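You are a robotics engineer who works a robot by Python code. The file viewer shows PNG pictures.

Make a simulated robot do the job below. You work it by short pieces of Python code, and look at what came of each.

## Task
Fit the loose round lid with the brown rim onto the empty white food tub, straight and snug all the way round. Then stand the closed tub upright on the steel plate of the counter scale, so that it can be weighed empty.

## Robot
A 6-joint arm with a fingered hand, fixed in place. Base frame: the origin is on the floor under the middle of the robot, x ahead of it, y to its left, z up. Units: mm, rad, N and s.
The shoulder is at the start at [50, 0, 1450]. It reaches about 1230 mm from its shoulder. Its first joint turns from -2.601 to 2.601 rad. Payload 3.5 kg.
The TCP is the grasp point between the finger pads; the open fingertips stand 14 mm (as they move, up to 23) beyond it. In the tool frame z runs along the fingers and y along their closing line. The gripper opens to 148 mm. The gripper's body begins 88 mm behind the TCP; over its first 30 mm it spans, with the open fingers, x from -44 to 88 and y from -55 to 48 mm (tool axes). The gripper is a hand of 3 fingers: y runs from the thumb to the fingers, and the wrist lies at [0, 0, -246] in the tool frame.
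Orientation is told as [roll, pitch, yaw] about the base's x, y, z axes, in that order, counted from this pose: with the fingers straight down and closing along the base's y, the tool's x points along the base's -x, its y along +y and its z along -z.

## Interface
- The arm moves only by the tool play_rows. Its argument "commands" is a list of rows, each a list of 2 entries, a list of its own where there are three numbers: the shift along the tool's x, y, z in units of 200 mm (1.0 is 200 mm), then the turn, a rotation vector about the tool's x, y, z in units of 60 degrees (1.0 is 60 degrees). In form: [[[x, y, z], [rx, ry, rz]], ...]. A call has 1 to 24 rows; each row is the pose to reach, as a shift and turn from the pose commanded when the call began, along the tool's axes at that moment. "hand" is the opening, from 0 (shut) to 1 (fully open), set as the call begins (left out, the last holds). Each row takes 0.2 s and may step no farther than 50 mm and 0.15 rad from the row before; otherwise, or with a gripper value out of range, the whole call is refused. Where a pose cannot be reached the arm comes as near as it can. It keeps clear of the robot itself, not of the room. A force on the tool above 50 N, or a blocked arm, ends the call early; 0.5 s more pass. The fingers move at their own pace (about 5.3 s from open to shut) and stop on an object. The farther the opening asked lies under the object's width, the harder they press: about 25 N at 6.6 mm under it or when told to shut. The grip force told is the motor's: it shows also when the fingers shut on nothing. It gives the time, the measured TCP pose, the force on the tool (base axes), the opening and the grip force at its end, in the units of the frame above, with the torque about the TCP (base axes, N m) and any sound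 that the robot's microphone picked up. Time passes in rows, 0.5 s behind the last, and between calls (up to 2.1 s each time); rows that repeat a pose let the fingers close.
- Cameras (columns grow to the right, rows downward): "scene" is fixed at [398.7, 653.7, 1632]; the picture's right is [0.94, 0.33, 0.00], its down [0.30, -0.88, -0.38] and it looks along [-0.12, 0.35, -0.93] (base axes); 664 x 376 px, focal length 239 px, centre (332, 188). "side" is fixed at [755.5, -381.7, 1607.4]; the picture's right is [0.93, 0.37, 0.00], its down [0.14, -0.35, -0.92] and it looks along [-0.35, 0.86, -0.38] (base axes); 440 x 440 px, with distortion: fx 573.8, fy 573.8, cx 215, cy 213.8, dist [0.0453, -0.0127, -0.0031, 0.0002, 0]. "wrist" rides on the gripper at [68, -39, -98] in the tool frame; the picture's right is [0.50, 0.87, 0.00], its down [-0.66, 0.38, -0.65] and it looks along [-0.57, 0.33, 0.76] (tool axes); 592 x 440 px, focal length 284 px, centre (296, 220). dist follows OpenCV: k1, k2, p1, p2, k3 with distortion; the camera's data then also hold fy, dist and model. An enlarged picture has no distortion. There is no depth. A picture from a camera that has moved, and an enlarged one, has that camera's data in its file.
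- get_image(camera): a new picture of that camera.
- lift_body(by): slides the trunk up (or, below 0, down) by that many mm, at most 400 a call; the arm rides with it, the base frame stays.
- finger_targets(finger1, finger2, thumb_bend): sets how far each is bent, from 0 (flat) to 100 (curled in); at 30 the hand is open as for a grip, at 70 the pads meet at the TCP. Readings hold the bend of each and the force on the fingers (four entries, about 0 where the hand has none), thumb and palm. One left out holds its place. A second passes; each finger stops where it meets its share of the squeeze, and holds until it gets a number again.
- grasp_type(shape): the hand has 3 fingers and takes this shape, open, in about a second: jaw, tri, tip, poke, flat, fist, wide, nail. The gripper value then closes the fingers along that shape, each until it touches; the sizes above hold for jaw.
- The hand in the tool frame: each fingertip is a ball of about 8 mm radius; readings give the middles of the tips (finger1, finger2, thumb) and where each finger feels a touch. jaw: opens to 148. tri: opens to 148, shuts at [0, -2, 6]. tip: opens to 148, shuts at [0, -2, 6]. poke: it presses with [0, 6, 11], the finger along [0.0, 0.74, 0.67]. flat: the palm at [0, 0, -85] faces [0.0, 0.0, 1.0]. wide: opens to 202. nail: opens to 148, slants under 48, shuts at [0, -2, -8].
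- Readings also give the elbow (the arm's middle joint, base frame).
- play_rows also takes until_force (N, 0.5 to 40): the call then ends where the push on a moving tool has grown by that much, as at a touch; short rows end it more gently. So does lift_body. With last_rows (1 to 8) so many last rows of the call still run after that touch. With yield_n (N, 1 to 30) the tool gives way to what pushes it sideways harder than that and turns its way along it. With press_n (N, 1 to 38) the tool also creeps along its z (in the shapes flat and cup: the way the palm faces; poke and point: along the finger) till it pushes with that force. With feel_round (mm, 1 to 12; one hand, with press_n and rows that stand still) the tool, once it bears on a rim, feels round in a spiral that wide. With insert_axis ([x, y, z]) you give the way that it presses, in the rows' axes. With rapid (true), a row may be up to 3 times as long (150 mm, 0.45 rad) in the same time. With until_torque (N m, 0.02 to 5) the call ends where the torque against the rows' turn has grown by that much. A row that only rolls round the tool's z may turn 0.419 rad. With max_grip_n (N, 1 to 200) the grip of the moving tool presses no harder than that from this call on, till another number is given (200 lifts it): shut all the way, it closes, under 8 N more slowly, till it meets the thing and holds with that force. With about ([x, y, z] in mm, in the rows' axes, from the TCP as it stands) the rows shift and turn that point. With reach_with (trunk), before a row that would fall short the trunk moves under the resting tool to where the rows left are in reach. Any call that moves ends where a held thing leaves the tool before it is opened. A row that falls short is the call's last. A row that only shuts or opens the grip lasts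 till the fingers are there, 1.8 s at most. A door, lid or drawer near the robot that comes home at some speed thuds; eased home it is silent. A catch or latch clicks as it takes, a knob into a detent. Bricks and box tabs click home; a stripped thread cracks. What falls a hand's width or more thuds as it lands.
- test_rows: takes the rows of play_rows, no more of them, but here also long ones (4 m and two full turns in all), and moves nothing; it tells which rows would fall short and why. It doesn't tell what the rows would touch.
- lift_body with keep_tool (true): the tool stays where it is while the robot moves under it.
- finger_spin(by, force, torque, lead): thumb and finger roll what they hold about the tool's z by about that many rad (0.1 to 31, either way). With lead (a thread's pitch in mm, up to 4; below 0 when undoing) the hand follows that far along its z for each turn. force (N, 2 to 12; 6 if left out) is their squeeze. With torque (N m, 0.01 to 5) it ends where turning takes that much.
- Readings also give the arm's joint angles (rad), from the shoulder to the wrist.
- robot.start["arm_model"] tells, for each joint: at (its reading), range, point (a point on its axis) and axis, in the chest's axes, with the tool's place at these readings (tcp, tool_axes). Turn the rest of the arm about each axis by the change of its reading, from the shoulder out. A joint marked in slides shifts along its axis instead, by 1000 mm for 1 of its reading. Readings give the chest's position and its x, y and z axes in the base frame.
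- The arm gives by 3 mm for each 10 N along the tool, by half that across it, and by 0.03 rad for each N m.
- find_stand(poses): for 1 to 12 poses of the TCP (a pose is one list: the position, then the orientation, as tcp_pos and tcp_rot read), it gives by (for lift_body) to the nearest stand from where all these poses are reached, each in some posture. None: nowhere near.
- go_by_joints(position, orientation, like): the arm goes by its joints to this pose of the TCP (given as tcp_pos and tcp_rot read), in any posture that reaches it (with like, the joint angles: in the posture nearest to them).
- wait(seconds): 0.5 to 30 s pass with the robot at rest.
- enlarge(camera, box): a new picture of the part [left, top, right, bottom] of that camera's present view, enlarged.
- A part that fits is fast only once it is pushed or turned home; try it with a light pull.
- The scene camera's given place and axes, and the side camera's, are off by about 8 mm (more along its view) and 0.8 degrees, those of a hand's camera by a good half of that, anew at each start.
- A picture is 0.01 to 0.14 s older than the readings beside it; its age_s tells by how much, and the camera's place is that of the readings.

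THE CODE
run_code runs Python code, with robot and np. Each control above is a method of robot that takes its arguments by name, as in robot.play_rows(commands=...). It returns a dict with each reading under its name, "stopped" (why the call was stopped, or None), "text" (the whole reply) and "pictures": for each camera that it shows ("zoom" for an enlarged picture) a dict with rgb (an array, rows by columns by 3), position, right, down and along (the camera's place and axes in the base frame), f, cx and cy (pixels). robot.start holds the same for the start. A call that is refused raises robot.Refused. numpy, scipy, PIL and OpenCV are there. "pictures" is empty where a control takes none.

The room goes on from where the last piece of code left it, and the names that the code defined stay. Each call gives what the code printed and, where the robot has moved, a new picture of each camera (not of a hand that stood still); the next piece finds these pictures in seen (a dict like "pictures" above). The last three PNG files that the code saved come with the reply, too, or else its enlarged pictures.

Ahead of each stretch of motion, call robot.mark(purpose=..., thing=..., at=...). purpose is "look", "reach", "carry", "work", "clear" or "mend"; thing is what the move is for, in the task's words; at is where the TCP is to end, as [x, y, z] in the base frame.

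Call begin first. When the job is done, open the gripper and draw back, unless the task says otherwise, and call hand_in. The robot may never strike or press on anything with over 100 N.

Request:
begin()

```text
The code runs in /workdir/runs/start0.
clock: 0.0
tcp_pos: [84.3, 713.3, 1203.6]
tcp_rot: [0.001, 0.001, 0.0]
wrist_force: [0.4, -0.1, 0.2]
ft_torque: [-0.04, 0.01, -0.01]
gripper_width: 147.9
grip_force: 0.0
shape: jaw
bend: [30.0, 30.0, 30.0]
finger forces: [0.1, 0.0, 0.0, 0.0, 0.0, 0.1]
fingertips: [[71.0, 41.0, 6.4], [-71.2, 40.9, 5.9], [-0.1, -81.5, 6.2]]
joint angles: [-1.524, 0.0, 0.122, 0.152, 0.0, -1.571, -0.047]
elbow: [82.0, 613.8, 1451.7]
trunk travel left (down, up): [-965.0, 5.0]
chest position: [-0.1, -0.1, 1450.6]
chest axes: [[1.0, 0.0, 0.0], [0.0, 1.0, -0.0002], [0.0, 0.0002, 1.0]]
at 0 s; pictures: scene, wrist, side
```

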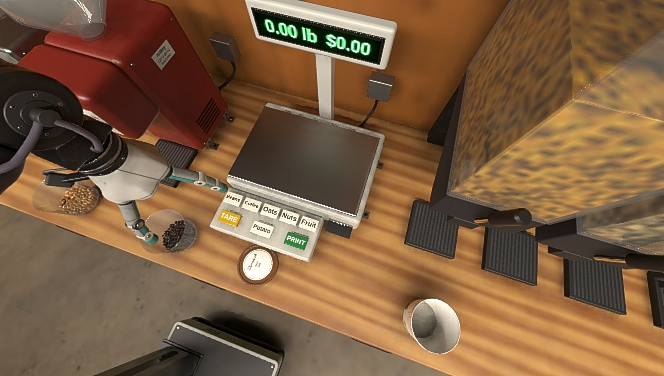

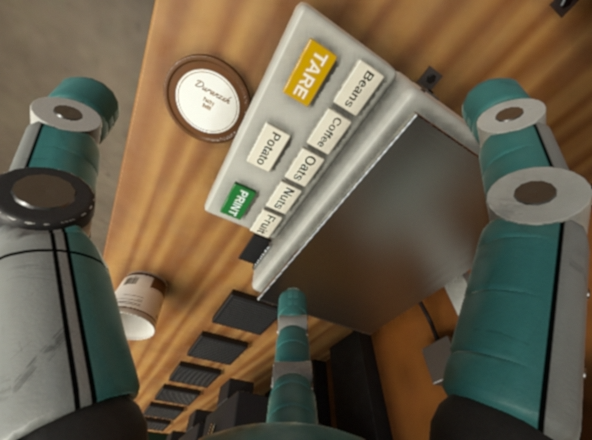

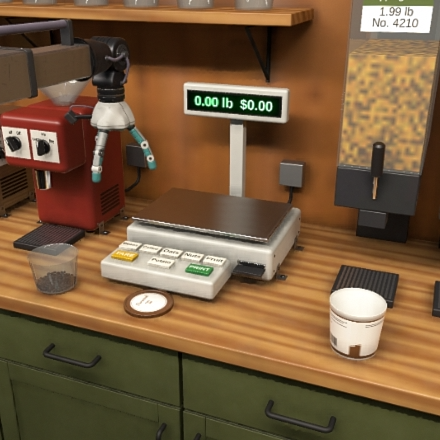

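```python
import numpy as np, cv2, json
from PIL import Image
s=robot.start
print({k:v for k,v in s.items() if k not in('pictures','text')})
for k,p in s['pictures'].items():
    print(k,{a:b for a,b in p.items() if a!='rgb'})
Z={}
Z['sc_lid']=robot.enlarge(camera='scene',box=[218,232,298,298])['pictures']['zoom']
Z['sc_tub']=robot.enlarge(camera='scene',box=[385,280,480,370])['pictures']['zoom']
Z['si_lid']=robot.enlarge(camera='side',box=[110,265,190,335])['pictures']['zoom']
for k,p in Z.items():
    print(k,p['rgb'].shape,{a:b for a,b in p.items() if a!='rgb'})
```

```text
{'stopped': None, 'clock': 0.0, 'tcp_pos': [84.3, 713.3, 1203.6], 'tcp_rot': [0.001, 0.001, 0.0], 'wrist_force': [0.4, -0.1, 0.2], 'ft_torque': [-0.04, 0.01, -0.01], 'gripper_width': 147.9, 'grip_force': 0.0, 'shape': 'jaw', 'bend': [30.0, 30.0, 30.0], 'finger forces': [0.1, 0.0, 0.0, 0.0, 0.0, 0.1], 'fingertips': [[71.0, 41.0, 6.4], [-71.2, 40.9, 5.9], [-0.1, -81.5, 6.2]], 'joint angles': [-1.524, 0.0, 0.122, 0.152, 0.0, -1.571, -0.047], 'elbow': [82.0, 613.8, 1451.7], 'trunk travel left (down, up)': [-965.0, 5.0], 'chest position': [-0.1, -0.1, 1450.6], 'chest axes': [[1.0, 0.0, 0.0], [0.0, 1.0, -0.0002], [0.0, 0.0002, 1.0]], 'arm_model': {'at': [-1.52332, 0.0, 0.12182, 0.15167, 0.0, -1.5708, -0.04747], 'range': [[-2.56563, 2.56563], [0.0, 0.0], [0.0, 0.27925], [0.0, 0.27925], [-2.86234, 2.86234], [-2.00713, 2.00713], [-3.00197, 3.00197]], 'point': [[50.0, -0.2, -109.9], [50.0, -0.3, 0.1], [71.0, 441.0, 0.1], [79.1, 612.4, 0.2], [79.1, 612.4, 0.2], [83.9, 712.3, 0.2], [83.9, 712.3, -64.8]], 'axis': [[0.0, 0.0002, -1.0], [0.0, 0.0, 0.0], [0.0474, 0.9989, 0.0002], [0.0474, 0.9989, 0.0002], [0.0474, 0.9989, 0.0002], [0.9989, -0.0474, 0.0], [0.0, 0.0001, -1.0]], 'slides': [False, False, True, True,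 False, False, False], 'tcp': [83.9, 712.3, -245.5], 'tool_axes': [[-1.0, 0.0, 0.0], [0.0, 1.0, 0.0001], [0.0, 0.0001, -1.0]]}}
scene {'position': array([ 398.7,  653.7, 1632. ]), 'right': array([0.9444, 0.3289, 0.    ]), 'down': array([ 0.3048, -0.8754, -0.3751]), 'along': array([-0.1233,  0.3542, -0.927 ]), 'f': 238.9, 'cx': 332.0, 'cy': 188.0, 'age_s': 0.032}
wrist {'position': array([  14.9,  674.3, 1300.4]), 'right': array([-0.4995,  0.8663,  0.001 ]), 'down': array([0.6562, 0.3776, 0.6533]), 'along': array([ 0.5656,  0.327 , -0.7571]), 'f': 283.6, 'cx': 296.0, 'cy': 220.0, 'age_s': 0.023}
side {'position': array([ 755.5, -381.7, 1607.4]), 'right': array([0.9271, 0.3747, 0.    ]), 'down': array([ 0.1429, -0.3535, -0.9245]), 'along': array([-0.3464,  0.8571, -0.3812]), 'f': 573.8, 'cx': 215.0, 'cy': 213.8, 'fy': 573.8, 'dist': array([ 0.0453, -0.0127, -0.0031,  0.0002,  0.    ]), 'model': 'radial', 'age_s': 0.028}
sc_lid (376, 664, 3) {'position': array([ 398.7,  653.7, 1632. ]), 'right': array([0.9444, 0.3289, 0.    ]), 'down': array([ 0.3048, -0.8754, -0.3751]), 'along': array([-0.1233,  0.3542, -0.927 ]), 'f': 1361.0, 'cx': 753.6, 'cy': -250.7, 'age_s': 0.032}
sc_tub (376, 664, 3) {'position': array([ 398.7,  653.7, 1632. ]), 'right': array([0.9444, 0.3289, 0.    ]), 'down': array([ 0.3048, -0.8754, -0.3751]), 'along': array([-0.1233,  0.3542, -0.927 ]), 'f': 998.0, 'cx': -87.9, 'cy': -384.4, 'age_s': 0.032}
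si_lid (440, 440, 3) {'position': array([ 755.5, -381.7, 1607.4]), 'right': array([0.9271, 0.3747, 0.    ]), 'down': array([ 0.1429, -0.3535, -0.9245]), 'along': array([-0.3464,  0.8571, -0.3812]), 'f': 3160.9, 'cx': 577.6, 'cy': -255.0, 'age_s': 0.028}
at 0 s; pictures: 002_zoom.png, 003_zoom.png, 004_zoom.png
```

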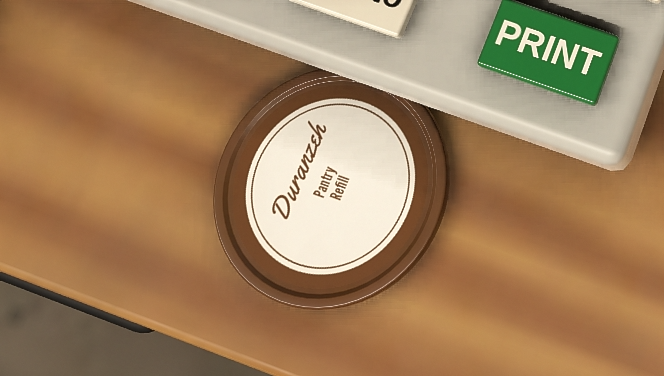

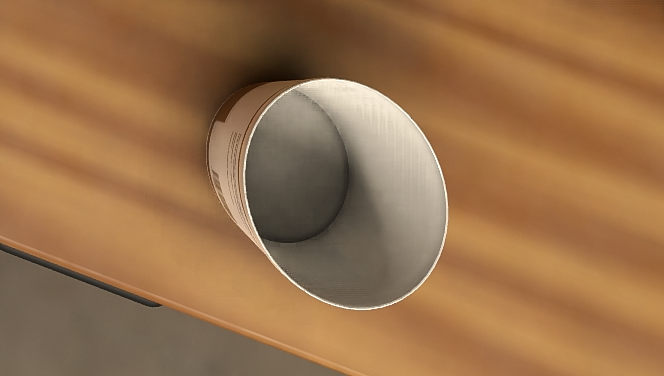

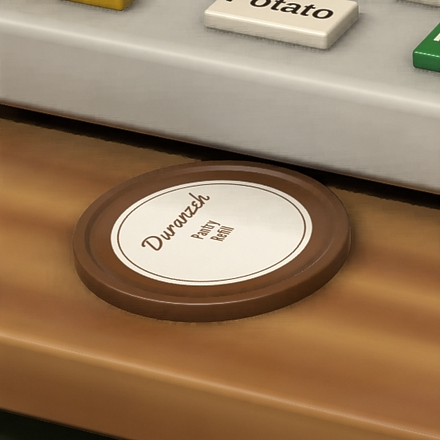

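```python
Z['si_tub']=robot.enlarge(camera='side',box=[312,278,402,368])['pictures']['zoom']
Z['wr_lid']=robot.enlarge(camera='wrist',box=[145,45,275,150])['pictures']['zoom']
Z['wr_tub']=robot.enlarge(camera='wrist',box=[85,260,195,350])['pictures']['zoom']
for k,p in Z.items():
    print(k,p['rgb'].shape,{a:b for a,b in p.items() if a in('f','cx','cy')})
```

```text
sc_lid (376, 664, 3) {'f': 1361.0, 'cx': 753.6, 'cy': -250.7}
sc_tub (376, 664, 3) {'f': 998.0, 'cx': -87.9, 'cy': -384.4}
si_lid (440, 440, 3) {'f': 3160.9, 'cx': 577.6, 'cy': -255.0}
si_tub (440, 440, 3) {'f': 2808.1, 'cx': -472.3, 'cy': -313.7}
wr_lid (440, 592, 3) {'f': 1188.4, 'cx': 656.4, 'cy': 733.3}
wr_tub (440, 592, 3) {'f': 1386.5, 'cx': 1058.7, 'cy': -195.6}
at 0 s; pictures: 005_zoom.png, 006_zoom.png, 007_zoom.png
```

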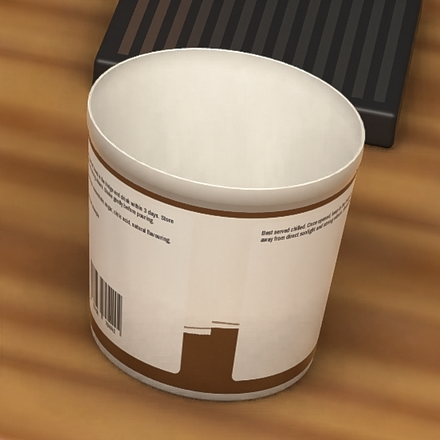

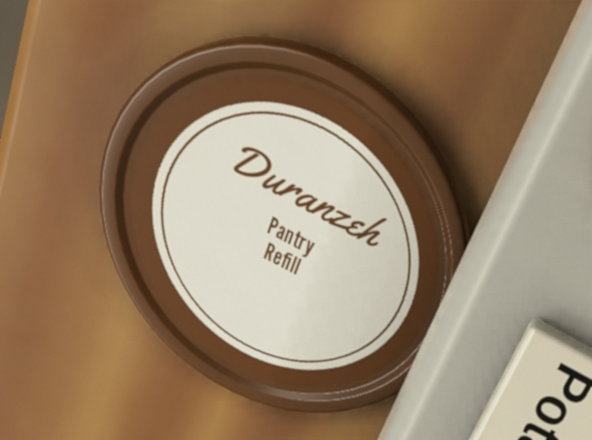

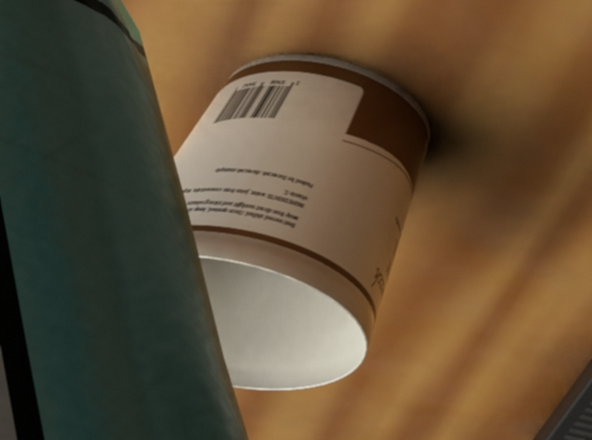

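```python
from scipy.optimize import least_squares
from scipy.spatial.transform import Rotation as Rot
def ray(p,u,v):
    if 'dist' in p:
        K=np.array([[p['f'],0,p['cx']],[0,p['fy'],p['cy']],[0,0,1]])
        x,y=cv2.undistortPoints(np.array([[[u,v]]],float),K,np.array(p['dist']))[0,0]
    else: x,y=(u-p['cx'])/p['f'],(v-p['cy'])/p['f']
    d=np.array(p['along'])+x*np.array(p['right'])+y*np.array(p['down'])
    return np.array(p['position'],float),d/np.linalg.norm(d)
def proj(p,X):
    X=np.atleast_2d(X)-p['position']
    z=X@p['along']
    return np.stack([p['cx']+p['f']*(X@p['right'])/z,p['cy']+p['f']*(X@p['down'])/z],1)
def tri(obs):
    A=np.zeros((3,3));b=np.zeros(3);R=[]
    for p,u,v in obs:
        o,d=ray(p,u,v);M=np.eye(3)-np.outer(d,d);A+=M;b+=M@o;R.append((o,M))
    X=np.linalg.solve(A,b)
    return X.round(1),[round(float(np.linalg.norm(M@(X-o))),1) for o,M in R]
def onz(p,u,v,z):
    o,d=ray(p,u,v);return o+d*(z-o[2])/d[2]
def label_contour(p,seed,thr=None):
    im=p['rgb'].astype(float)
    g=im[...,2]
    m=(g>(thr or 110)).astype(np.uint8)
    cs,_=cv2.findContours(m,cv2.RETR_LIST,cv2.CHAIN_APPROX_NONE)
    cs=[c for c in cs if cv2.pointPolygonTest(c,seed,False)>0]
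    c=max(cs,key=cv2.contourArea)
    return c[:,0,:].astype(float)
LC={}
for k,seed in [('sc_lid',(330,186)),('si_lid',(212,232)),('wr_lid',(286,235))]:
    c=label_contour(Z[k],seed);LC[k]=c
    print(k,cv2.fitEllipse(c.astype(np.float32)))
E={k:cv2.fitEllipse(c.astype(np.float32))[0] for k,c in LC.items()}
import itertools
for ks in list(itertools.combinations(E,2))+[tuple(E)]:
    print(ks,tri([(Z[k],*E[k]) for k in ks]))
print('tub top',tri([(Z['sc_tub'],346,193),(Z['si_tub'],226,117)]))
def circfit(P):
    A=np.c_[2*P[:,0],2*P[:,1],np.ones(len(P))];b=(P[:,:2]**2).sum(1)
    c=np.linalg.lstsq(A,b,rcond=None)[0];r=np.sqrt(c[2]+c[0]**2+c[1]**2)
    return c[0],c[1],r,np.std(np.hypot(P[:,0]-c[0],P[:,1]-c[1]))
for z in (940,950,960,970,980):
    print(z,[np.round(circfit(np.array([onz(Z[k],u,v,z) for u,v in c])),1) for k,c in LC.items()])
```

```text
sc_lid ((329.84716796875, 186.0479278564453), (161.5123291015625, 181.92955017089844), 35.18822479248047)
si_lid ((210.9606475830078, 232.4364471435547), (103.44161987304688, 201.1619110107422), 85.7117919921875)
wr_lid ((284.88818359375, 235.25767517089844), (239.14163208007812, 291.7336120605469), 135.95555114746094)
('sc_lid', 'si_lid') (array([177.7, 633.6, 906.9]), [0.2, 0.2])
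('sc_lid', 'wr_lid') (array([180.8, 635.1, 917.3]), [1.3, 1.3])
('si_lid', 'wr_lid') (array([181.5, 633.6, 909.2]), [3.4, 3.4])
('sc_lid', 'si_lid', 'wr_lid') (array([180.4, 633.7, 909.9]), [1.9, 3.0, 4.0])
tub top (array([ 649.5,  648. , 1007.6]), [2.2, 2.2])
940 [array([1.873e+02, 6.353e+02, 4.070e+01, 1.000e-01]), array([2.047e+02, 5.867e+02, 4.020e+01, 2.000e-01]), array([1.734e+02, 6.400e+02, 3.840e+01, 1.000e-01])]
950 [array([1.903e+02, 6.356e+02, 4.010e+01, 1.000e-01]), array([2.130e+02, 5.722e+02, 3.960e+01, 2.000e-01]), array([1.690e+02, 6.409e+02, 3.730e+01, 1.000e-01])]
960 [array([1.934e+02, 6.359e+02, 3.950e+01, 1.000e-01]), array([2.212e+02, 5.577e+02, 3.900e+01, 2.000e-01]), array([1.646e+02, 6.419e+02, 3.630e+01, 1.000e-01])]
970 [array([1.964e+02, 6.361e+02, 3.890e+01, 1.000e-01]), array([2.295e+02, 5.432e+02, 3.840e+01, 2.000e-01]), array([1.602e+02, 6.428e+02, 3.520e+01, 1.000e-01])]
980 [array([1.995e+02, 6.364e+02, 3.830e+01, 1.000e-01]), array([2.377e+02, 5.286e+02, 3.780e+01, 2.000e-01]), array([1.558e+02, 6.438e+02, 3.410e+01, 1.000e-01])]
at 0 s; pictures: none, as the robot has not moved
```

```python
Z['sc_scale']=robot.enlarge(camera='scene',box=[190,90,400,270])['pictures']['zoom']
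Z['si_scale']=robot.enlarge(camera='side',box=[90,150,310,330])['pictures']['zoom']
Z['wr_scale']=robot.enlarge(camera='wrist',box=[150,0,500,340])['pictures']['zoom']
def up(k,s=2,name=None):
    im=Image.fromarray(Z[k]['rgb']);im=im.resize((im.width*s,im.height*s),Image.LANCZOS);im.save((name or k)+'.png')
for k in ('sc_scale','si_scale','wr_scale'): up(k)
```

```text
at 0 s; pictures: sc_scale.png, si_scale.png, wr_scale.png
```

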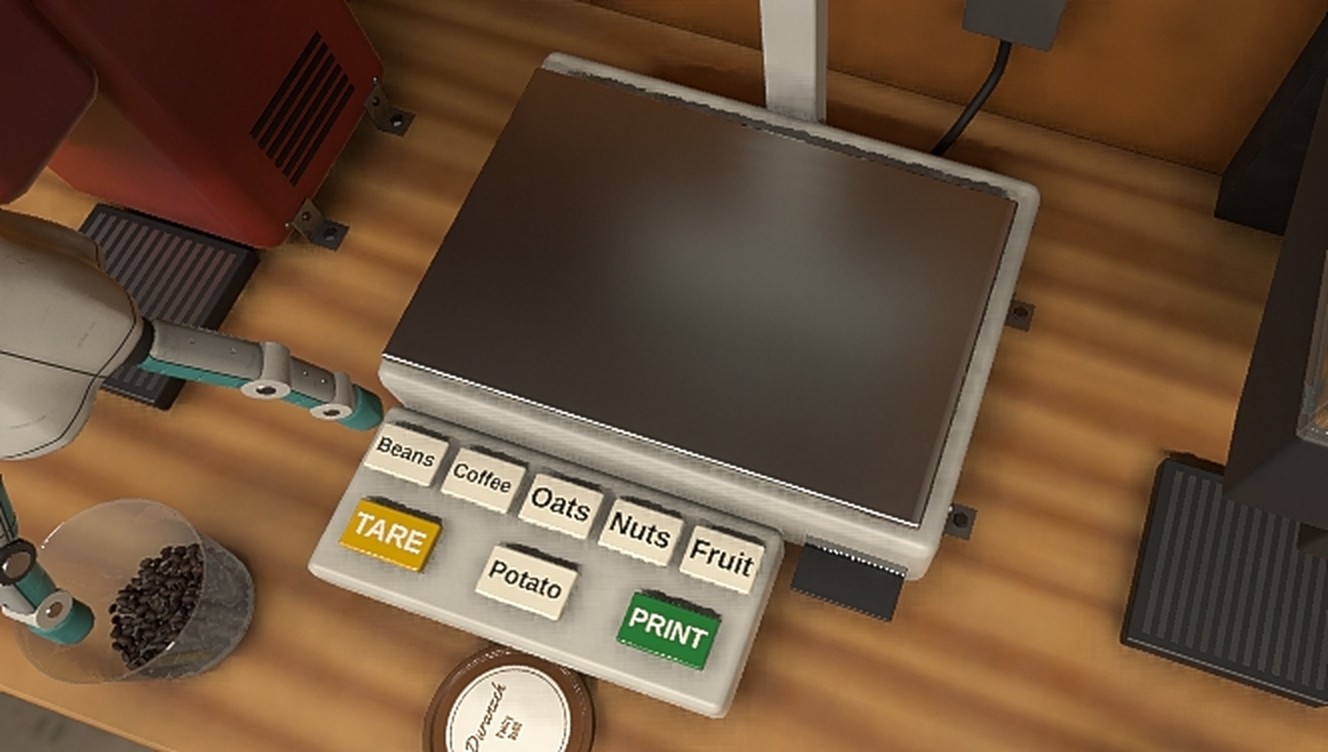

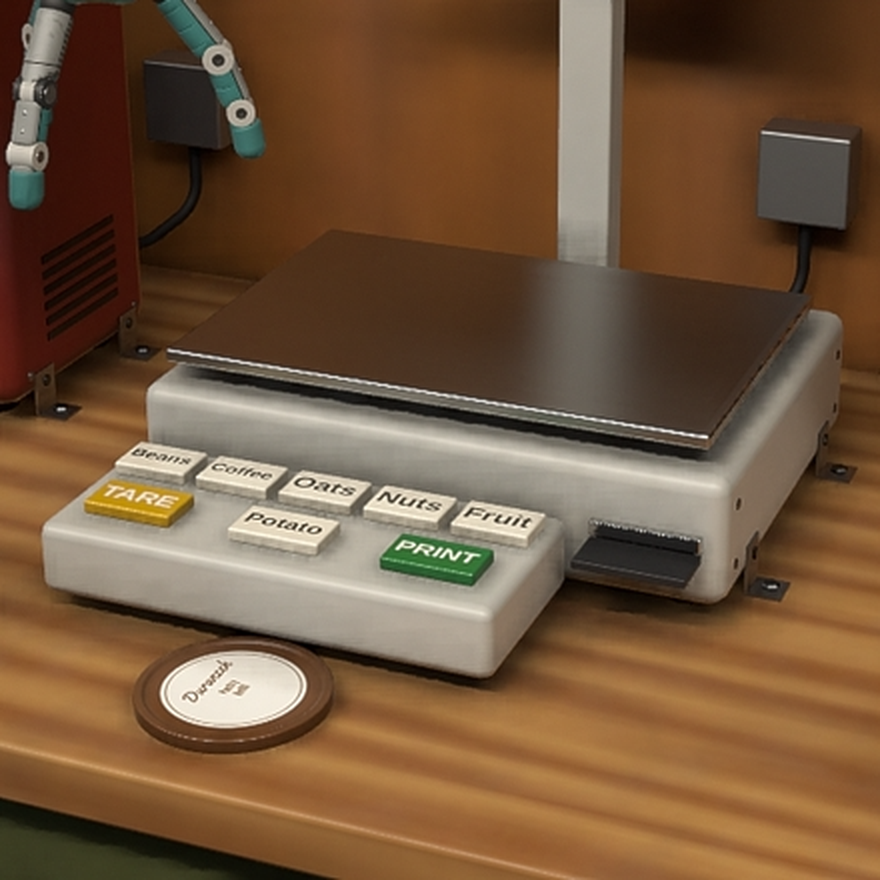

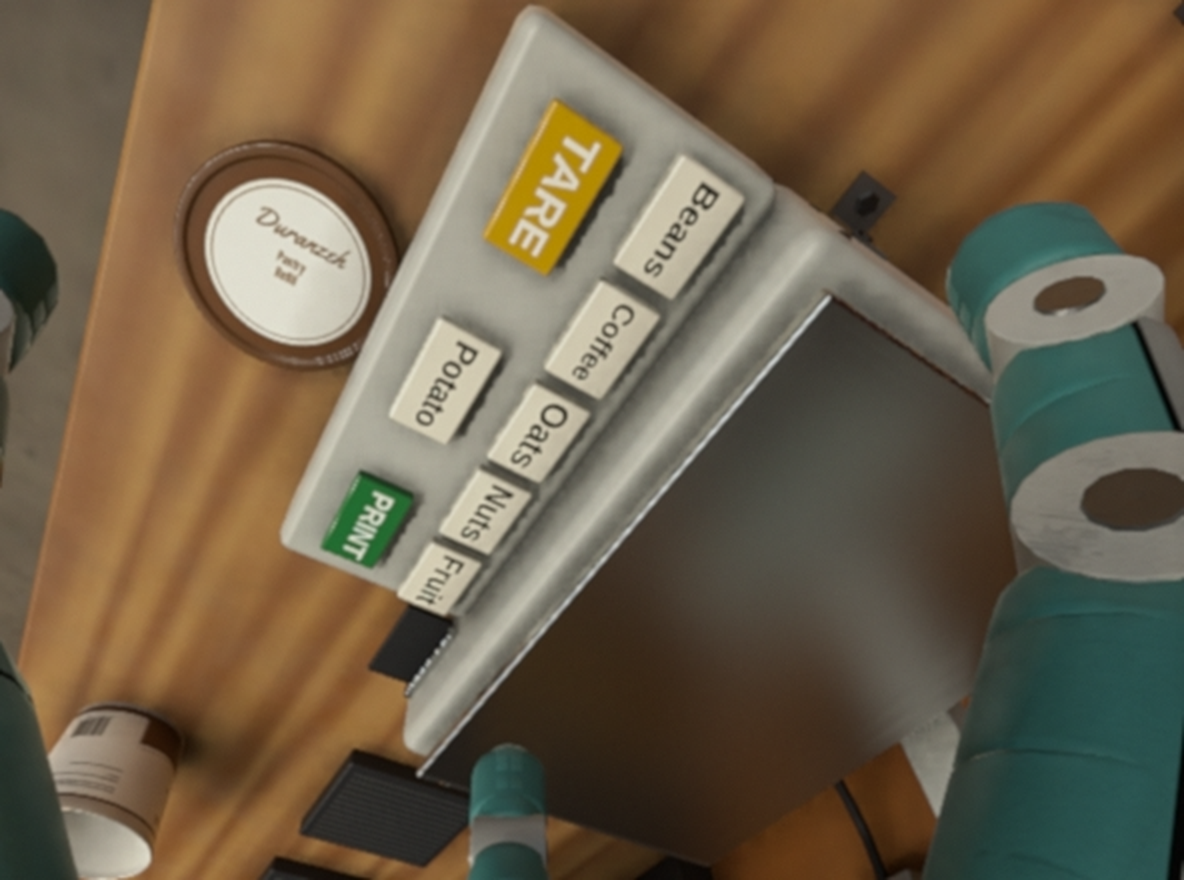

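```python
F={ # 2x pixel coordinates: scene, side, wrist
'plateFL':[(384,353),(167,350),(831,295)],
'plateFR':[(918,524),(708,436),(421,775)],
'plateBR':[(1016,201),(809,295),(713,864)],
'plateBL':[(537,68),(331,230),None],
'tare':[(390,534),(139,497),(555,186)],
'print':[(668,631),(437,554),(371,521)],
'potato':[(525,580),(284,524),(446,381)],
'beans':[(406,453),(162,457),(681,227)],
'fruit':[(722,559),(498,518),(441,579)],
'oats':[(561,504),(325,487),(540,433)],
}
ks=['sc_scale','si_scale','wr_scale']
for n,o in F.items():
    print(n,tri([(Z[k],q[0]/2,q[1]/2) for k,q in zip(ks,o) if q]), tri([(Z[k],q[0]/2,q[1]/2) for k,q in zip(ks[:2],o) if q]))
```

```text
plateFL (array([  37.6,  823.4, 1029.9]), [5.5, 5.7, 6.1]) (array([  28.4,  829.4, 1021.7]), [1.4, 1.4])
plateFR (array([ 402.6,  829.1, 1025.7]), [3.5, 2.0, 2.7]) (array([ 401.3,  833.4, 1022. ]), [1.1, 1.1])
plateBR (array([ 400. , 1074.8, 1026.9]), [6.8, 2.3, 5.9]) (array([ 397.1, 1086.4, 1021. ]), [1.6, 1.6])
plateBL (array([  23.5, 1083.3, 1020.5]), [2.8, 2.8]) (array([  23.5, 1083.3, 1020.5]), [2.8, 2.8])
tare (array([ 69.5, 723.9, 972.7]), [2.8, 3.5, 4.7]) (array([ 65.4, 724.5, 968.9]), [0.9, 0.9])
print (array([269.2, 726.2, 969.8]), [0.5, 2.1, 2.4]) (array([268.1, 726. , 967.9]), [0.3, 0.3])
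potato (array([169. , 724.7, 972.7]), [2.4, 3.2, 3.6]) (array([165.7, 726.1, 968.4]), [0.7, 0.7])
beans (array([ 55.1, 777.7, 975. ]), [4.4, 4.4, 5.4]) (array([ 48.9, 780.6, 969.1]), [1.7, 1.7])
fruit (array([286.3, 780.3, 972.1]), [1.9, 2.6, 2.4]) (array([284.2, 782.7, 968.1]), [0.3, 0.3])
oats (array([170.1, 779.2, 973.4]), [3.2, 3.6, 3.7]) (array([165.9, 782.5, 967.7]), [0.6, 0.6])
at 0 s; pictures: none, as the robot has not moved
```

```python
R0=np.diag([-1.,1,-1])
def Rtool(rot): return Rot.from_euler('xyz',rot).as_matrix()@R0
def rows_to(p0,r0,poses):
    Ra=Rtool(r0);out=[]
    for p,r in poses:
        d=Ra.T@(np.array(p,float)-np.array(p0,float))/200
        w=Rot.from_matrix(Ra.T@Rtool(r)).as_rotvec()/(np.pi/3)
        out.append([d.round(6).tolist(),w.round(6).tolist()])
    return out
p0=s['tcp_pos'];r0=[0,0,0]
for tgt in ([180,634,1150],[180,634,1000],[180,634,920],[650,648,1030],[213,930,1150]):
    r=robot.test_rows(commands=rows_to(p0,r0,[(tgt,[0,0,0])]))
    print(tgt,r['text'])
print(robot.find_stand(poses=[[180,634,920,0,0,0]])['text'])
print(robot.find_stand(poses=[[180,634,920,0,0,0],[650,648,1030,0,0,0]])['text'])
print(robot.find_stand(poses=[[650,648,1030,0,0,0]])['text'])
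print(robot.find_stand(poses=[[213,950,1150,0,0,0]])['text'])
```

```text
[180, 634, 1150] would fall short: row 1 (row 1: the arm can't take that pose from this posture; short by 133.0 mm and 0.0 rad; no clear posture reaches the last pose from here; with reach_with the robot looks for a place from which the rows are in reach)
fingertips at the last pose, as now bent (base frame): [[109.0, 674.0, 1145.0], [251.0, 674.0, 1145.0], [180.0, 551.0, 1145.0]]
[180, 634, 1000] would fall short: row 1 (row 1: the arm can't take that pose from this posture; short by 238.0 mm and 0.0 rad; no clear posture reaches the last pose from here; with reach_with the robot looks for a place from which the rows are in reach)
fingertips at the last pose, as now bent (base frame): [[109.0, 674.0, 995.0], [251.0, 674.0, 995.0], [180.0, 551.0, 995.0]]
[180, 634, 920] would fall short: row 1 (row 1: the arm can't take that pose from this posture; short by 309.0 mm and 0.0 rad; no clear posture reaches the last pose from here; with reach_with the robot looks for a place from which the rows are in reach)
fingertips at the last pose, as now bent (base frame): [[109.0, 674.0, 915.0], [251.0, 674.0, 915.0], [180.0, 551.0, 915.0]]
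[650, 648, 1030] would fall short: row 1 (row 1: the arm can't take that pose from this posture; short by 591.0 mm and 0.0 rad; no clear posture reaches the last pose from here; with reach_with the robot looks for a place from which the rows are in reach)
fingertips at the last pose, as now bent (base frame): [[579.0, 688.0, 1025.0], [721.0, 688.0, 1025.0], [650.0, 565.0, 1025.0]]
[213, 930, 1150] would fall short: row 1 (row 1: the arm can't take that pose from this posture; short by 247.0 mm and 0.0 rad; no clear posture reaches the last pose from here; with reach_with the robot looks for a place from which the rows are in reach)
fingertips at the last pose, as now bent (base frame): [[142.0, 970.0, 1145.0], [284.0, 970.0, 1145.0], [213.0, 847.0, 1145.0]]
by: None
by: None
by: None
by: None
at 0 s; pictures: scene, wrist, side
```

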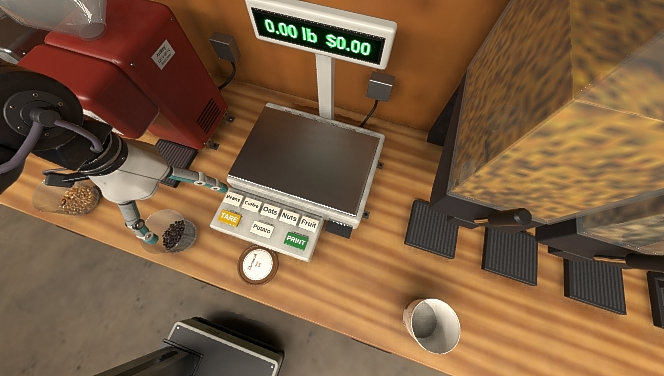

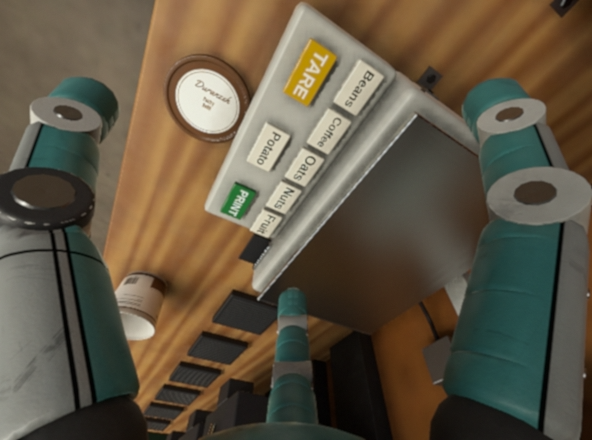

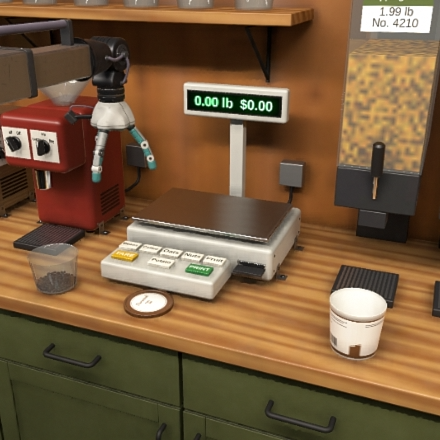

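```python
for tgt in ([180,634,1203.6],[84.3,713.3,1193.6],[84.3,713.3,1173.6],[84.3,713.3,1100],[650,648,1203.6],[213,930,1203.6],[84.3,733.3,1203.6],[104.3,713.3,1203.6],[84.3,713.3,1203.6]):
    r=robot.test_rows(commands=rows_to(p0,r0,[(tgt,[0,0,0])]))
    print(tgt,r['text'].split('\n')[0])
for tgt in ([180,634,1203.6],[84.3,713.3,1203.6],[84.3,713.3,1103.6],[180,634,903.6],[180,634,923.6],[650,648,1003.6]):
    print(tgt,robot.find_stand(poses=[tgt+[0,0,0]])['text'])
```

```text
[180, 634, 1203.6] every row is in reach
[84.3, 713.3, 1193.6] would fall short: row 1 (row 1: the arm can't take that pose from this posture; short by 10.0 mm and 0.0 rad; no clear posture reaches the last pose from here; with reach_with the robot looks for a place from which the rows are in reach)
[84.3, 713.3, 1173.6] would fall short: row 1 (row 1: the arm can't take that pose from this posture; short by 30.0 mm and 0.0 rad; no clear posture reaches the last pose from here; with reach_with the robot looks for a place from which the rows are in reach)
[84.3, 713.3, 1100] would fall short: row 1 (row 1: the arm can't take that pose from this posture; short by 103.0 mm and 0.0 rad; no clear posture reaches the last pose from here; with reach_with the robot looks for a place from which the rows are in reach)
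[650, 648, 1203.6] every row is in reach
[213, 930, 1203.6] every row is in reach
[84.3, 733.3, 1203.6] every row is in reach
[104.3, 713.3, 1203.6] every row is in reach
[84.3, 713.3, 1203.6] every row is in reach
[180, 634, 1203.6] by: 0.0
[84.3, 713.3, 1203.6] by: 0.0
[84.3, 713.3, 1103.6] by: -100.0
[180, 634, 903.6] by: -300.0
[180, 634, 923.6] by: None
[650, 648, 1003.6] by: -200.0
at 0 s; pictures: scene, wrist, side
```

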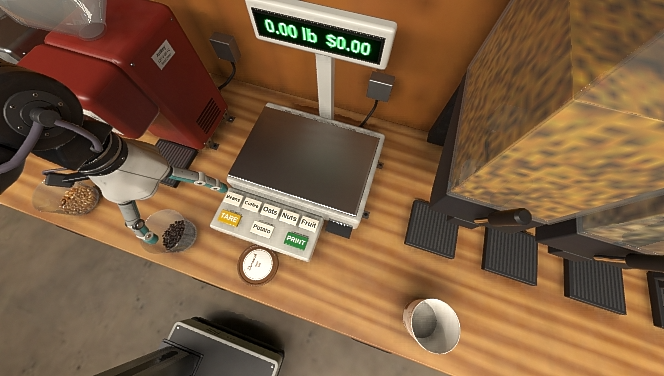

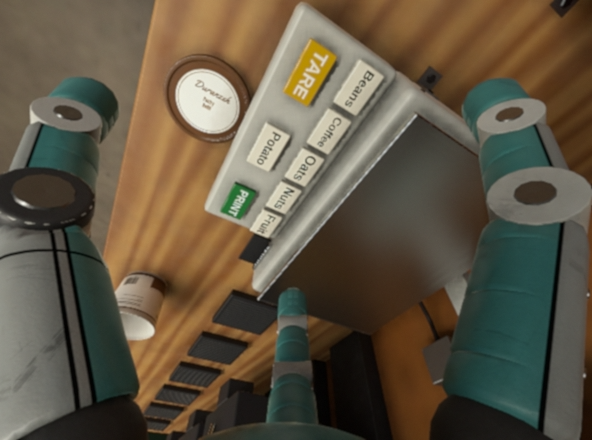

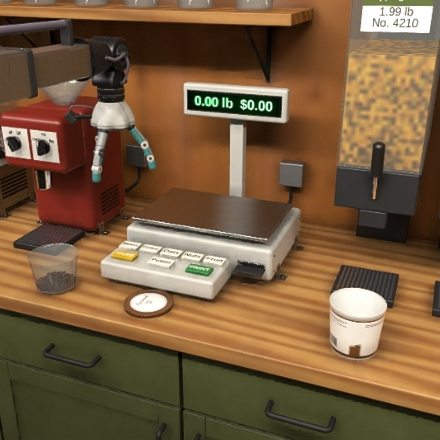

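```python
def rect(p,cx,cy,z,hx,hy,res=0.25):
    xs=np.arange(-hx,hx,res)+cx;ys=cy-np.arange(-hy,hy,res)
    X,Y=np.meshgrid(xs,ys);uv=proj(p,np.c_[X.ravel(),Y.ravel(),np.full(X.size,z)])
    return cv2.remap(p['rgb'],uv[:,0].reshape(X.shape).astype(np.float32),uv[:,1].reshape(X.shape).astype(np.float32),cv2.INTER_CUBIC)
for z in (915,935,955):
    print(z,onz(Z['sc_scale'],312/2,573/2,z).round(1),onz(Z['sc_scale'],716/2,717/2,z).round(1), onz(Z['wr_scale'],520/2,12/2,z).round(1),onz(Z['wr_scale'],282/2,535/2,z).round(1))
for z in (900,905,910,915,920):
    print(z,onz(Z['si_scale'],55/2,591/2,z).round(1),onz(Z['si_scale'],480/2,679/2,z).round(1))
Z['sc_hand']=robot.enlarge(camera='scene',box=[100,130,240,260])['pictures']['zoom']
Z['si_hand']=robot.enlarge(camera='side',box=[70,85,175,190])['pictures']['zoom']
up('sc_hand');up('si_hand');up('si_lid')
```

```text
915 [ -2.2 685.4 915. ] [311.7 688.5 915. ] [ 35.  687.8 915. ] [354.7 689.9 915. ]
935 [  9.  684.5 935. ] [314.2 687.5 935. ] [ 33.9 687.1 935. ] [337.1 689.1 935. ]
955 [ 20.1 683.7 955. ] [316.6 686.5 955. ] [ 32.9 686.4 955. ] [319.4 688.3 955. ]
900 [ 10.9 706.7 900. ] [302.4 708.4 900. ]
905 [ 16.2 699.  905. ] [305.6 700.7 905. ]
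910 [ 21.4 691.3 910. ] [308.8 693.  910. ]
915 [ 26.7 683.6 915. ] [312.  685.3 915. ]
920 [ 32.  675.9 920. ] [315.2 677.6 920. ]
at 0 s; pictures: sc_hand.png, si_hand.png, si_lid.png
```

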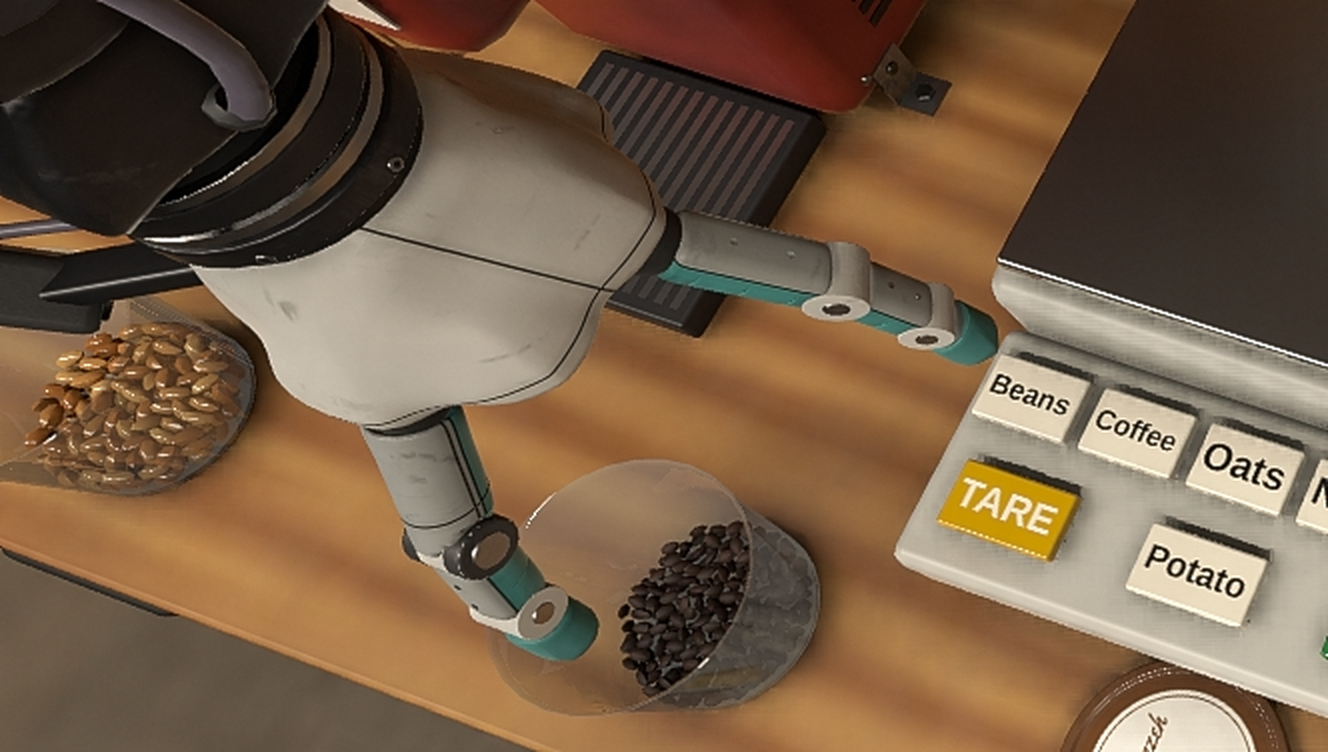

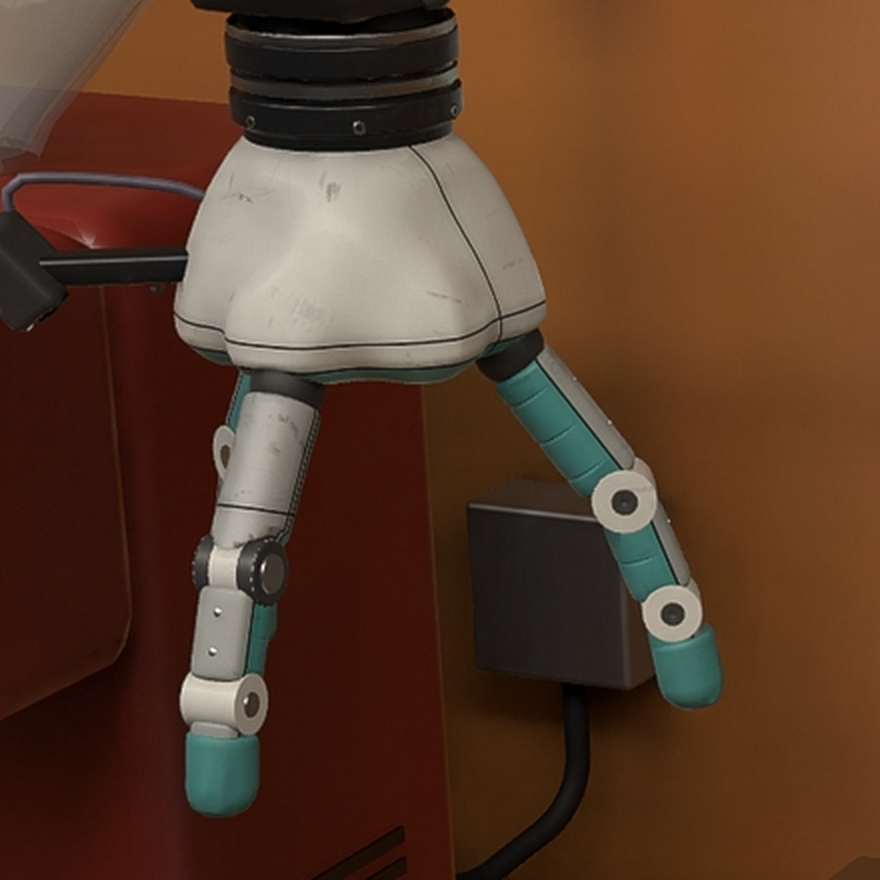

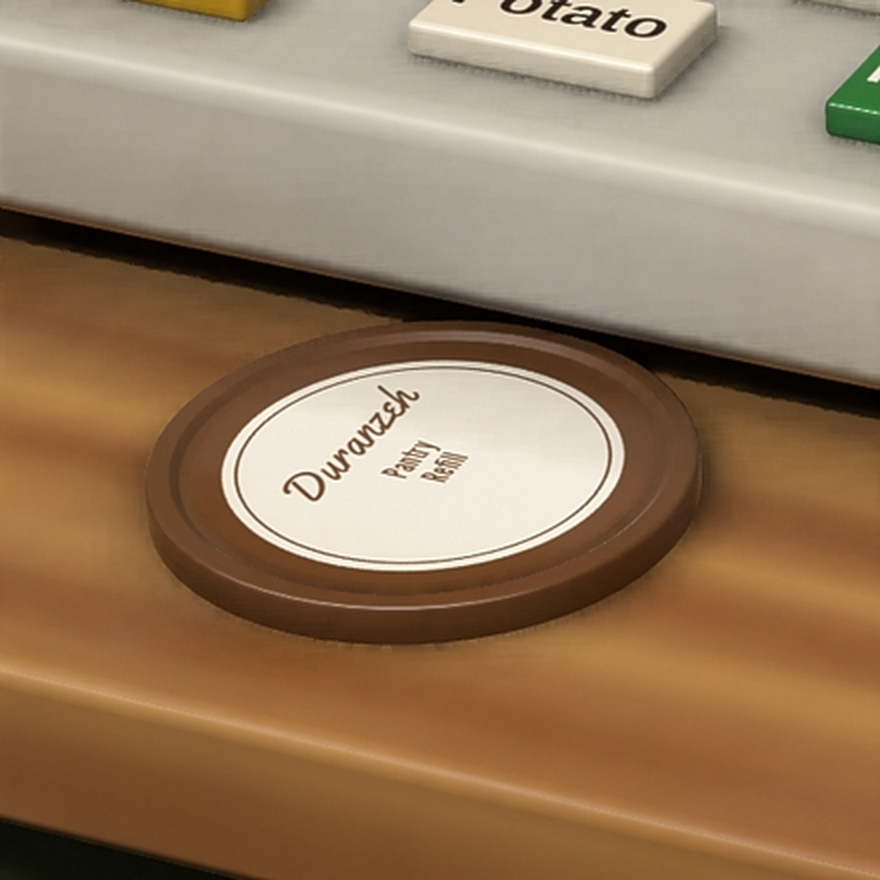

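```python
def tips(r): return np.array(r['tcp_pos'])+np.array(r['fingertips'])@Rtool(r['tcp_rot']).T
T0=tips(s);print(T0)
print(2*proj(Z['si_hand'],T0),2*proj(Z['sc_hand'],T0))
# refined key matches by rectification
def gray(a):
    g=cv2.cvtColor(a,cv2.COLOR_RGB2GRAY).astype(np.float32);return cv2.GaussianBlur(g,(0,0),2)
def match(pref,Xref,p,Xguess,hx=20,hy=11,m=14,res=0.25):
    t=gray(rect(pref,*Xref,hx,hy,res));im=gray(rect(p,*Xguess,hx+m,hy+m,res))
    c=cv2.matchTemplate(im,t,cv2.TM_CCOEFF_NORMED);_,mx,_,l=cv2.minMaxLoc(c)
    X=np.array(Xguess,float)+[l[0]*res-m,-(l[1]*res-m),0]
    return proj(p,X)[0],mx
Z['sc_keys']=robot.enlarge(camera='scene',box=[210,188,325,255])['pictures']['zoom']
Z['si_keys']=robot.enlarge(camera='side',box=[105,210,232,310])['pictures']['zoom']
OBS=[] # (name, cam, pic, u, v, sigma_px)
REF={}
for n in ('tare','print','potato','beans','fruit','oats'):
    q=F[n][0];Xr=onz(Z['sc_scale'],q[0]/2,q[1]/2,969);REF[n]=(Z['sc_keys'],Xr)
    OBS.append((n,'scene',Z['sc_keys'],*proj(Z['sc_keys'],Xr)[0],0.7))
    for cam,k in (('side','si_keys'),('wrist','wr_scale')):
        uv,mx=match(Z['sc_keys'],Xr,Z[k],Xr);print(n,cam,uv.round(1),round(mx,2));OBS.append((n,cam,Z[k],*uv,0.7))
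Xr=onz(Z['sc_lid'],*E['sc_lid'],908)
cc=circfit(np.array([onz(Z['sc_lid'],u,v,908) for u,v in LC['sc_lid']]))
for cam,k in (('scene','sc_lid'),('side','si_lid'),('wrist','wr_lid')):
    cc=circfit(np.array([onz(Z[k],u,v,908) for u,v in LC[k]]))
    OBS.append(('lid',cam,Z[k],*proj(Z[k],[cc[0],cc[1],908])[0],0.7))
for n in ('plateFL','plateFR','plateBR','plateBL'):
    for cam,k,q in zip(('scene','side','wrist'),ks,F[n]):
        if q: OBS.append((n,cam,Z[k],q[0]/2-.25,q[1]/2-.25,1.5))
KNOWN={'th0':T0[2],'f20':T0[1]}
OBS+= [('th0','side',Z['si_hand'],111,391,4),('f20','side',Z['si_hand'],344.5,338.5,4),('th0','scene',Z['sc_hand'],283,313,3),('f20','scene',Z['sc_hand'],485,168,3)]
def corr(p,c):
    A=np.array([p['right'],p['down'],p['along']]).T
    U,_,V=np.linalg.svd(A);A=U@V
    B=A@Rot.from_rotvec(c[3:6]).as_matrix()
    q=dict(p);q['position']=np.array(p['position'])+A@c[:3];q['right'],q['down'],q['along']=B.T
    return q
CAMS=['scene','side','wrist']
def bundle(OBS,verbose=True,extra=None):
    names=sorted({o[0] for o in OBS}-set(KNOWN))
    X0=[tri([(o[2],o[3],o[4]) for o in OBS if o[0]==n])[0] for n in names]
    sig=np.r_[[5,5,8,.009,.009,.009]*2,[3,3,5,.005,.005,.005]]
    def un(x):
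        C={c:x[6*i:6*i+6] for i,c in enumerate(CAMS)};P=dict(KNOWN);P.update({n:x[18+3*i:21+3*i] for i,n in enumerate(names)});return C,P
    def f(x):
        C,P=un(x);r=[x[:18]/sig]
        for n,cam,p,u,v,sg in OBS: r.append((proj(corr(p,C[cam]),P[n])[0]-[u,v])/sg)
        kz=np.array([P[n][2] for n in ('tare','print','potato','beans','fruit','oats')]);r.append((kz-kz.mean())/0.3)
        kz=np.array([P[n][2] for n in ('plateFL','plateFR','plateBR','plateBL')]);r.append((kz-kz.mean())/0.5)
        if extra: r.append(extra(C,P))
        return np.concatenate(r)
    sol=least_squares(f,np.r_[np.zeros(18),np.ravel(X0)],x_scale=np.r_[sig,np.ones(3*len(names))*5])
    C,P=un(sol.x);sd=np.sqrt(np.diag(np.linalg.inv(sol.jac.T@sol.jac)))
    if verbose:
        print('chi2',2*sol.cost,len(sol.fun)-len(sol.x))
        for c in CAMS: print(c,C[c][:3].round(1),np.degrees(C[c][3:]).round(2))
        for i,n in enumerate(names): print(n,P[n].round(1),sd[18+3*i:21+3*i].round(1))
    return C,P
C,P=bundle(OBS)
```

```text
[[  13.2936765   754.3063795  1197.31200636]
 [ 155.4941053   754.20587955 1197.66970588]
 [  84.39371845  631.80624075 1197.31840625]]
[[302.64267281 631.02781947]
 [744.02812161 686.69346727]
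 [285.35067235 789.97555586]] [[ 660.4941091   214.79872603]
 [1020.82260675  337.9769436 ]
 [ 632.94845095  610.80414797]]
tare side [ 69.5 199.8] 0.98
tare wrist [274.6  97.7] 0.86
print side [326.5 248.7] 0.99
print wrist [181.1 262.9] 0.86
potato side [193.4 223. ] 0.96
potato wrist [222.  192.6] 0.93
beans side [ 87.7 165.3] 0.93
beans wrist [341.9 110.8] 0.62
fruit side [379.4 218.2] 0.98
fruit wrist [218.4 290.2] 0.9
oats side [229.7 190.7] 0.97
oats wrist [268.7 218.2] 0.92
chi2 42.4060481321968 49
scene [ 7.5  3.3 10.8] [0.02 0.5  0.74]
side [7.1 1.  5.2] [-0.07  0.28  0.22]
wrist [3.2 1.5 2.8] [-0.07  0.14  0.27]
beans [ 61.6 788.3 965.6] [1.8 1.9 2.3]
fruit [296.8 786.8 965.9] [1.7 1.9 2.3]
lid [188.7 642.5 904. ] [1.6 1.7 2.5]
oats [179.7 788.  966. ] [1.6 1.9 2.3]
plateBL [  42.5 1085.2 1019.9] [3.1 4.5 2.6]
plateBR [ 412.  1083.5 1019.9] [2.7 4.  2.6]
plateFL [  45.   835.2 1019.9] [2.  2.3 2.5]
plateFR [ 413.   835.2 1019.9] [2.4 2.5 2.5]
potato [178.2 732.6 965.9] [1.6 1.7 2.3]
print [280.1 731.3 965.9] [1.6 1.8 2.3]
tare [ 79.1 732.6 966. ] [1.7 1.7 2.3]
at 0 s; pictures: 039_zoom.png, 040_zoom.png
```

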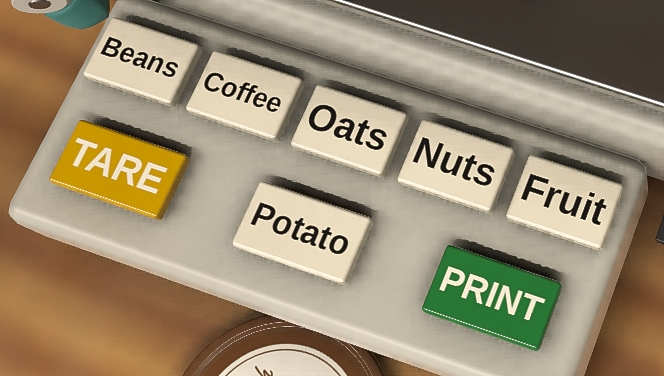

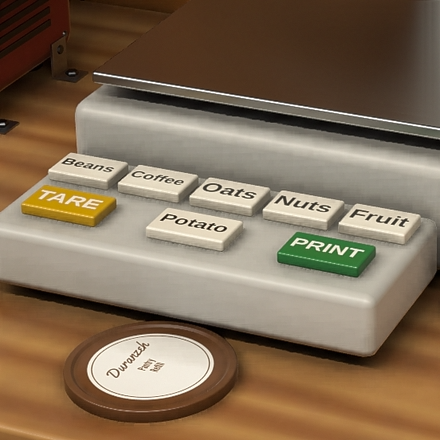

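```python
CMD={'p':np.array(s['tcp_pos'],float),'r':np.array([0.,0,0])}
def show(r):
    print(r['text'])
def smooth(t): t=np.clip(t,0,1);return t*t*(3-2*t)
a=CMD['p'].copy();b=np.array([188.5,637.,1060.])
poses=[]
N=12
for i in range(1,N+1):
    h=smooth(i/7);v=smooth((i-5)/7)
    poses.append((np.r_[a[:2]+(b[:2]-a[:2])*h,a[2]+(b[2]-a[2])*v],[0,0,0]))
robot.mark(purpose='reach',thing='round lid with the brown rim',at=[188.5,637,917])
r=robot.play_rows(commands=rows_to(a,CMD['r'],poses),hand=0.93);show(r)
```

```text
clock: 1.7
tcp_pos: [169.1, 650.8, 1204.0]
tcp_rot: [0.001, 0.001, 0.0]
wrist_force: [-0.4, 0.2, -0.2]
ft_torque: [-0.04, -0.01, 0.01]
gripper_width: 135.1
grip_force: 0.0
shape: jaw
bend: [33.0, 33.0, 34.0]
finger forces: [0.0, 0.1, 0.0, 0.0, 0.0, 0.0]
fingertips: [[66.7, 37.7, 5.9], [-65.0, 38.2, 6.2], [-0.3, -76.3, 6.6]]
joint angles: [-1.389, 0.0, 0.096, 0.126, 0.0, -1.571, -0.182]
elbow: [150.6, 551.4, 1449.4]
out of reach, approached as far as the arm can: row 6 (row 6: the arm can't take that pose from this posture; short by 18.0 mm and 0.0 rad)
joints allow a turn about the tool's z of: [3.142, -2.793]
trunk travel left (down, up): [-965.0, 5.0]
chest position: [-0.1, -0.2, 1450.6]
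chest axes: [[1.0, 0.0, 0.0], [0.0, 1.0, -0.0002], [0.0, 0.0002, 1.0]]
at 2 s; pictures: scene, wrist, side
```

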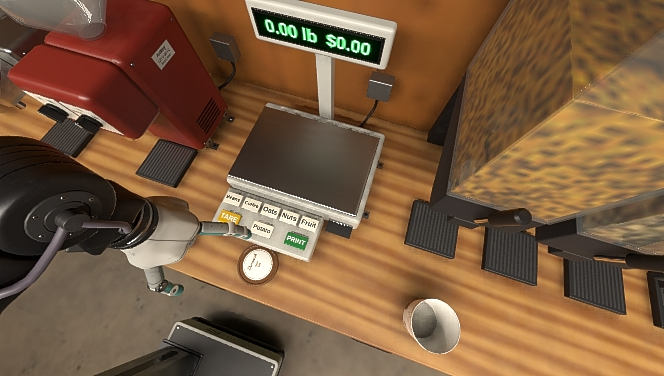

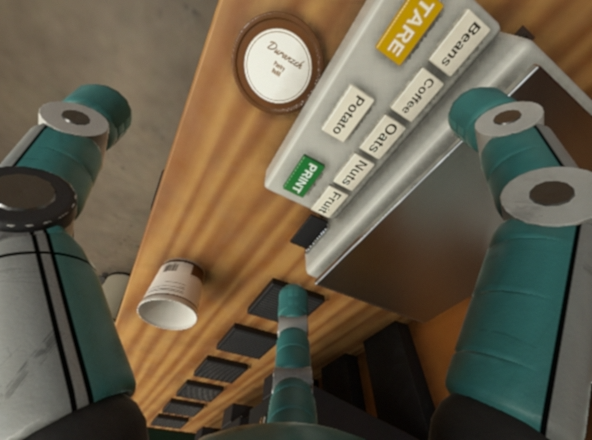

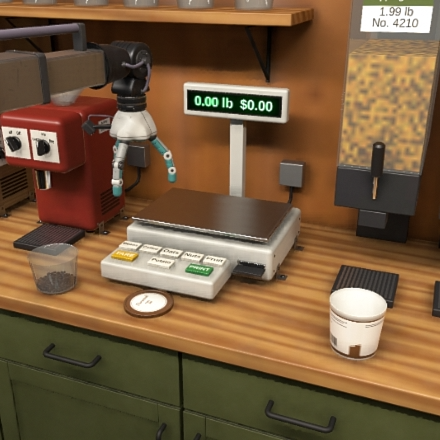

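```python
r1=r
Z['wr1_lid']=robot.enlarge(camera='wrist',box=[205,5,355,120])['pictures']['zoom']
Z['wr1_keys']=robot.enlarge(camera='wrist',box=[230,0,540,230])['pictures']['zoom']
Z['wr1_tub']=robot.enlarge(camera='wrist',box=[110,250,230,340])['pictures']['zoom']
Z['sc1_hand']=robot.enlarge(camera='scene',box=[120,205,280,305])['pictures']['zoom']
Z['si1_hand']=robot.enlarge(camera='side',box=[90,100,190,200])['pictures']['zoom']
def overlay(k,cam,pts=None,curves=None,s=2,name=None,rad=None):
    p=corr(Z[k],C[cam]);im=cv2.resize(Z[k]['rgb'],None,fx=s,fy=s,interpolation=cv2.INTER_CUBIC).copy()
    if pts is not None:
        for X in np.atleast_2d(pts):
            uv=(proj(p,X)[0]+.5)*s-.5;rr=(rad*p['f']*s/((X-p['position'])@p['along'])) if rad else 3
            cv2.circle(im,tuple(np.round(uv).astype(int)),int(rr),(255,0,0),1,cv2.LINE_AA)
    for cv in curves or []:
        uv=(proj(p,cv)+.5)*s-.5
        for q in uv: cv2.circle(im,tuple(np.round(q).astype(int)),1,(0,255,255),-1)
    Image.fromarray(im).save((name or k)+'.png')
overlay('sc1_hand','scene',tips(r1),rad=8);overlay('si1_hand','side',tips(r1),rad=8);up('wr1_tub')
```

```text
at 2 s; pictures: sc1_hand.png, si1_hand.png, wr1_tub.png
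```

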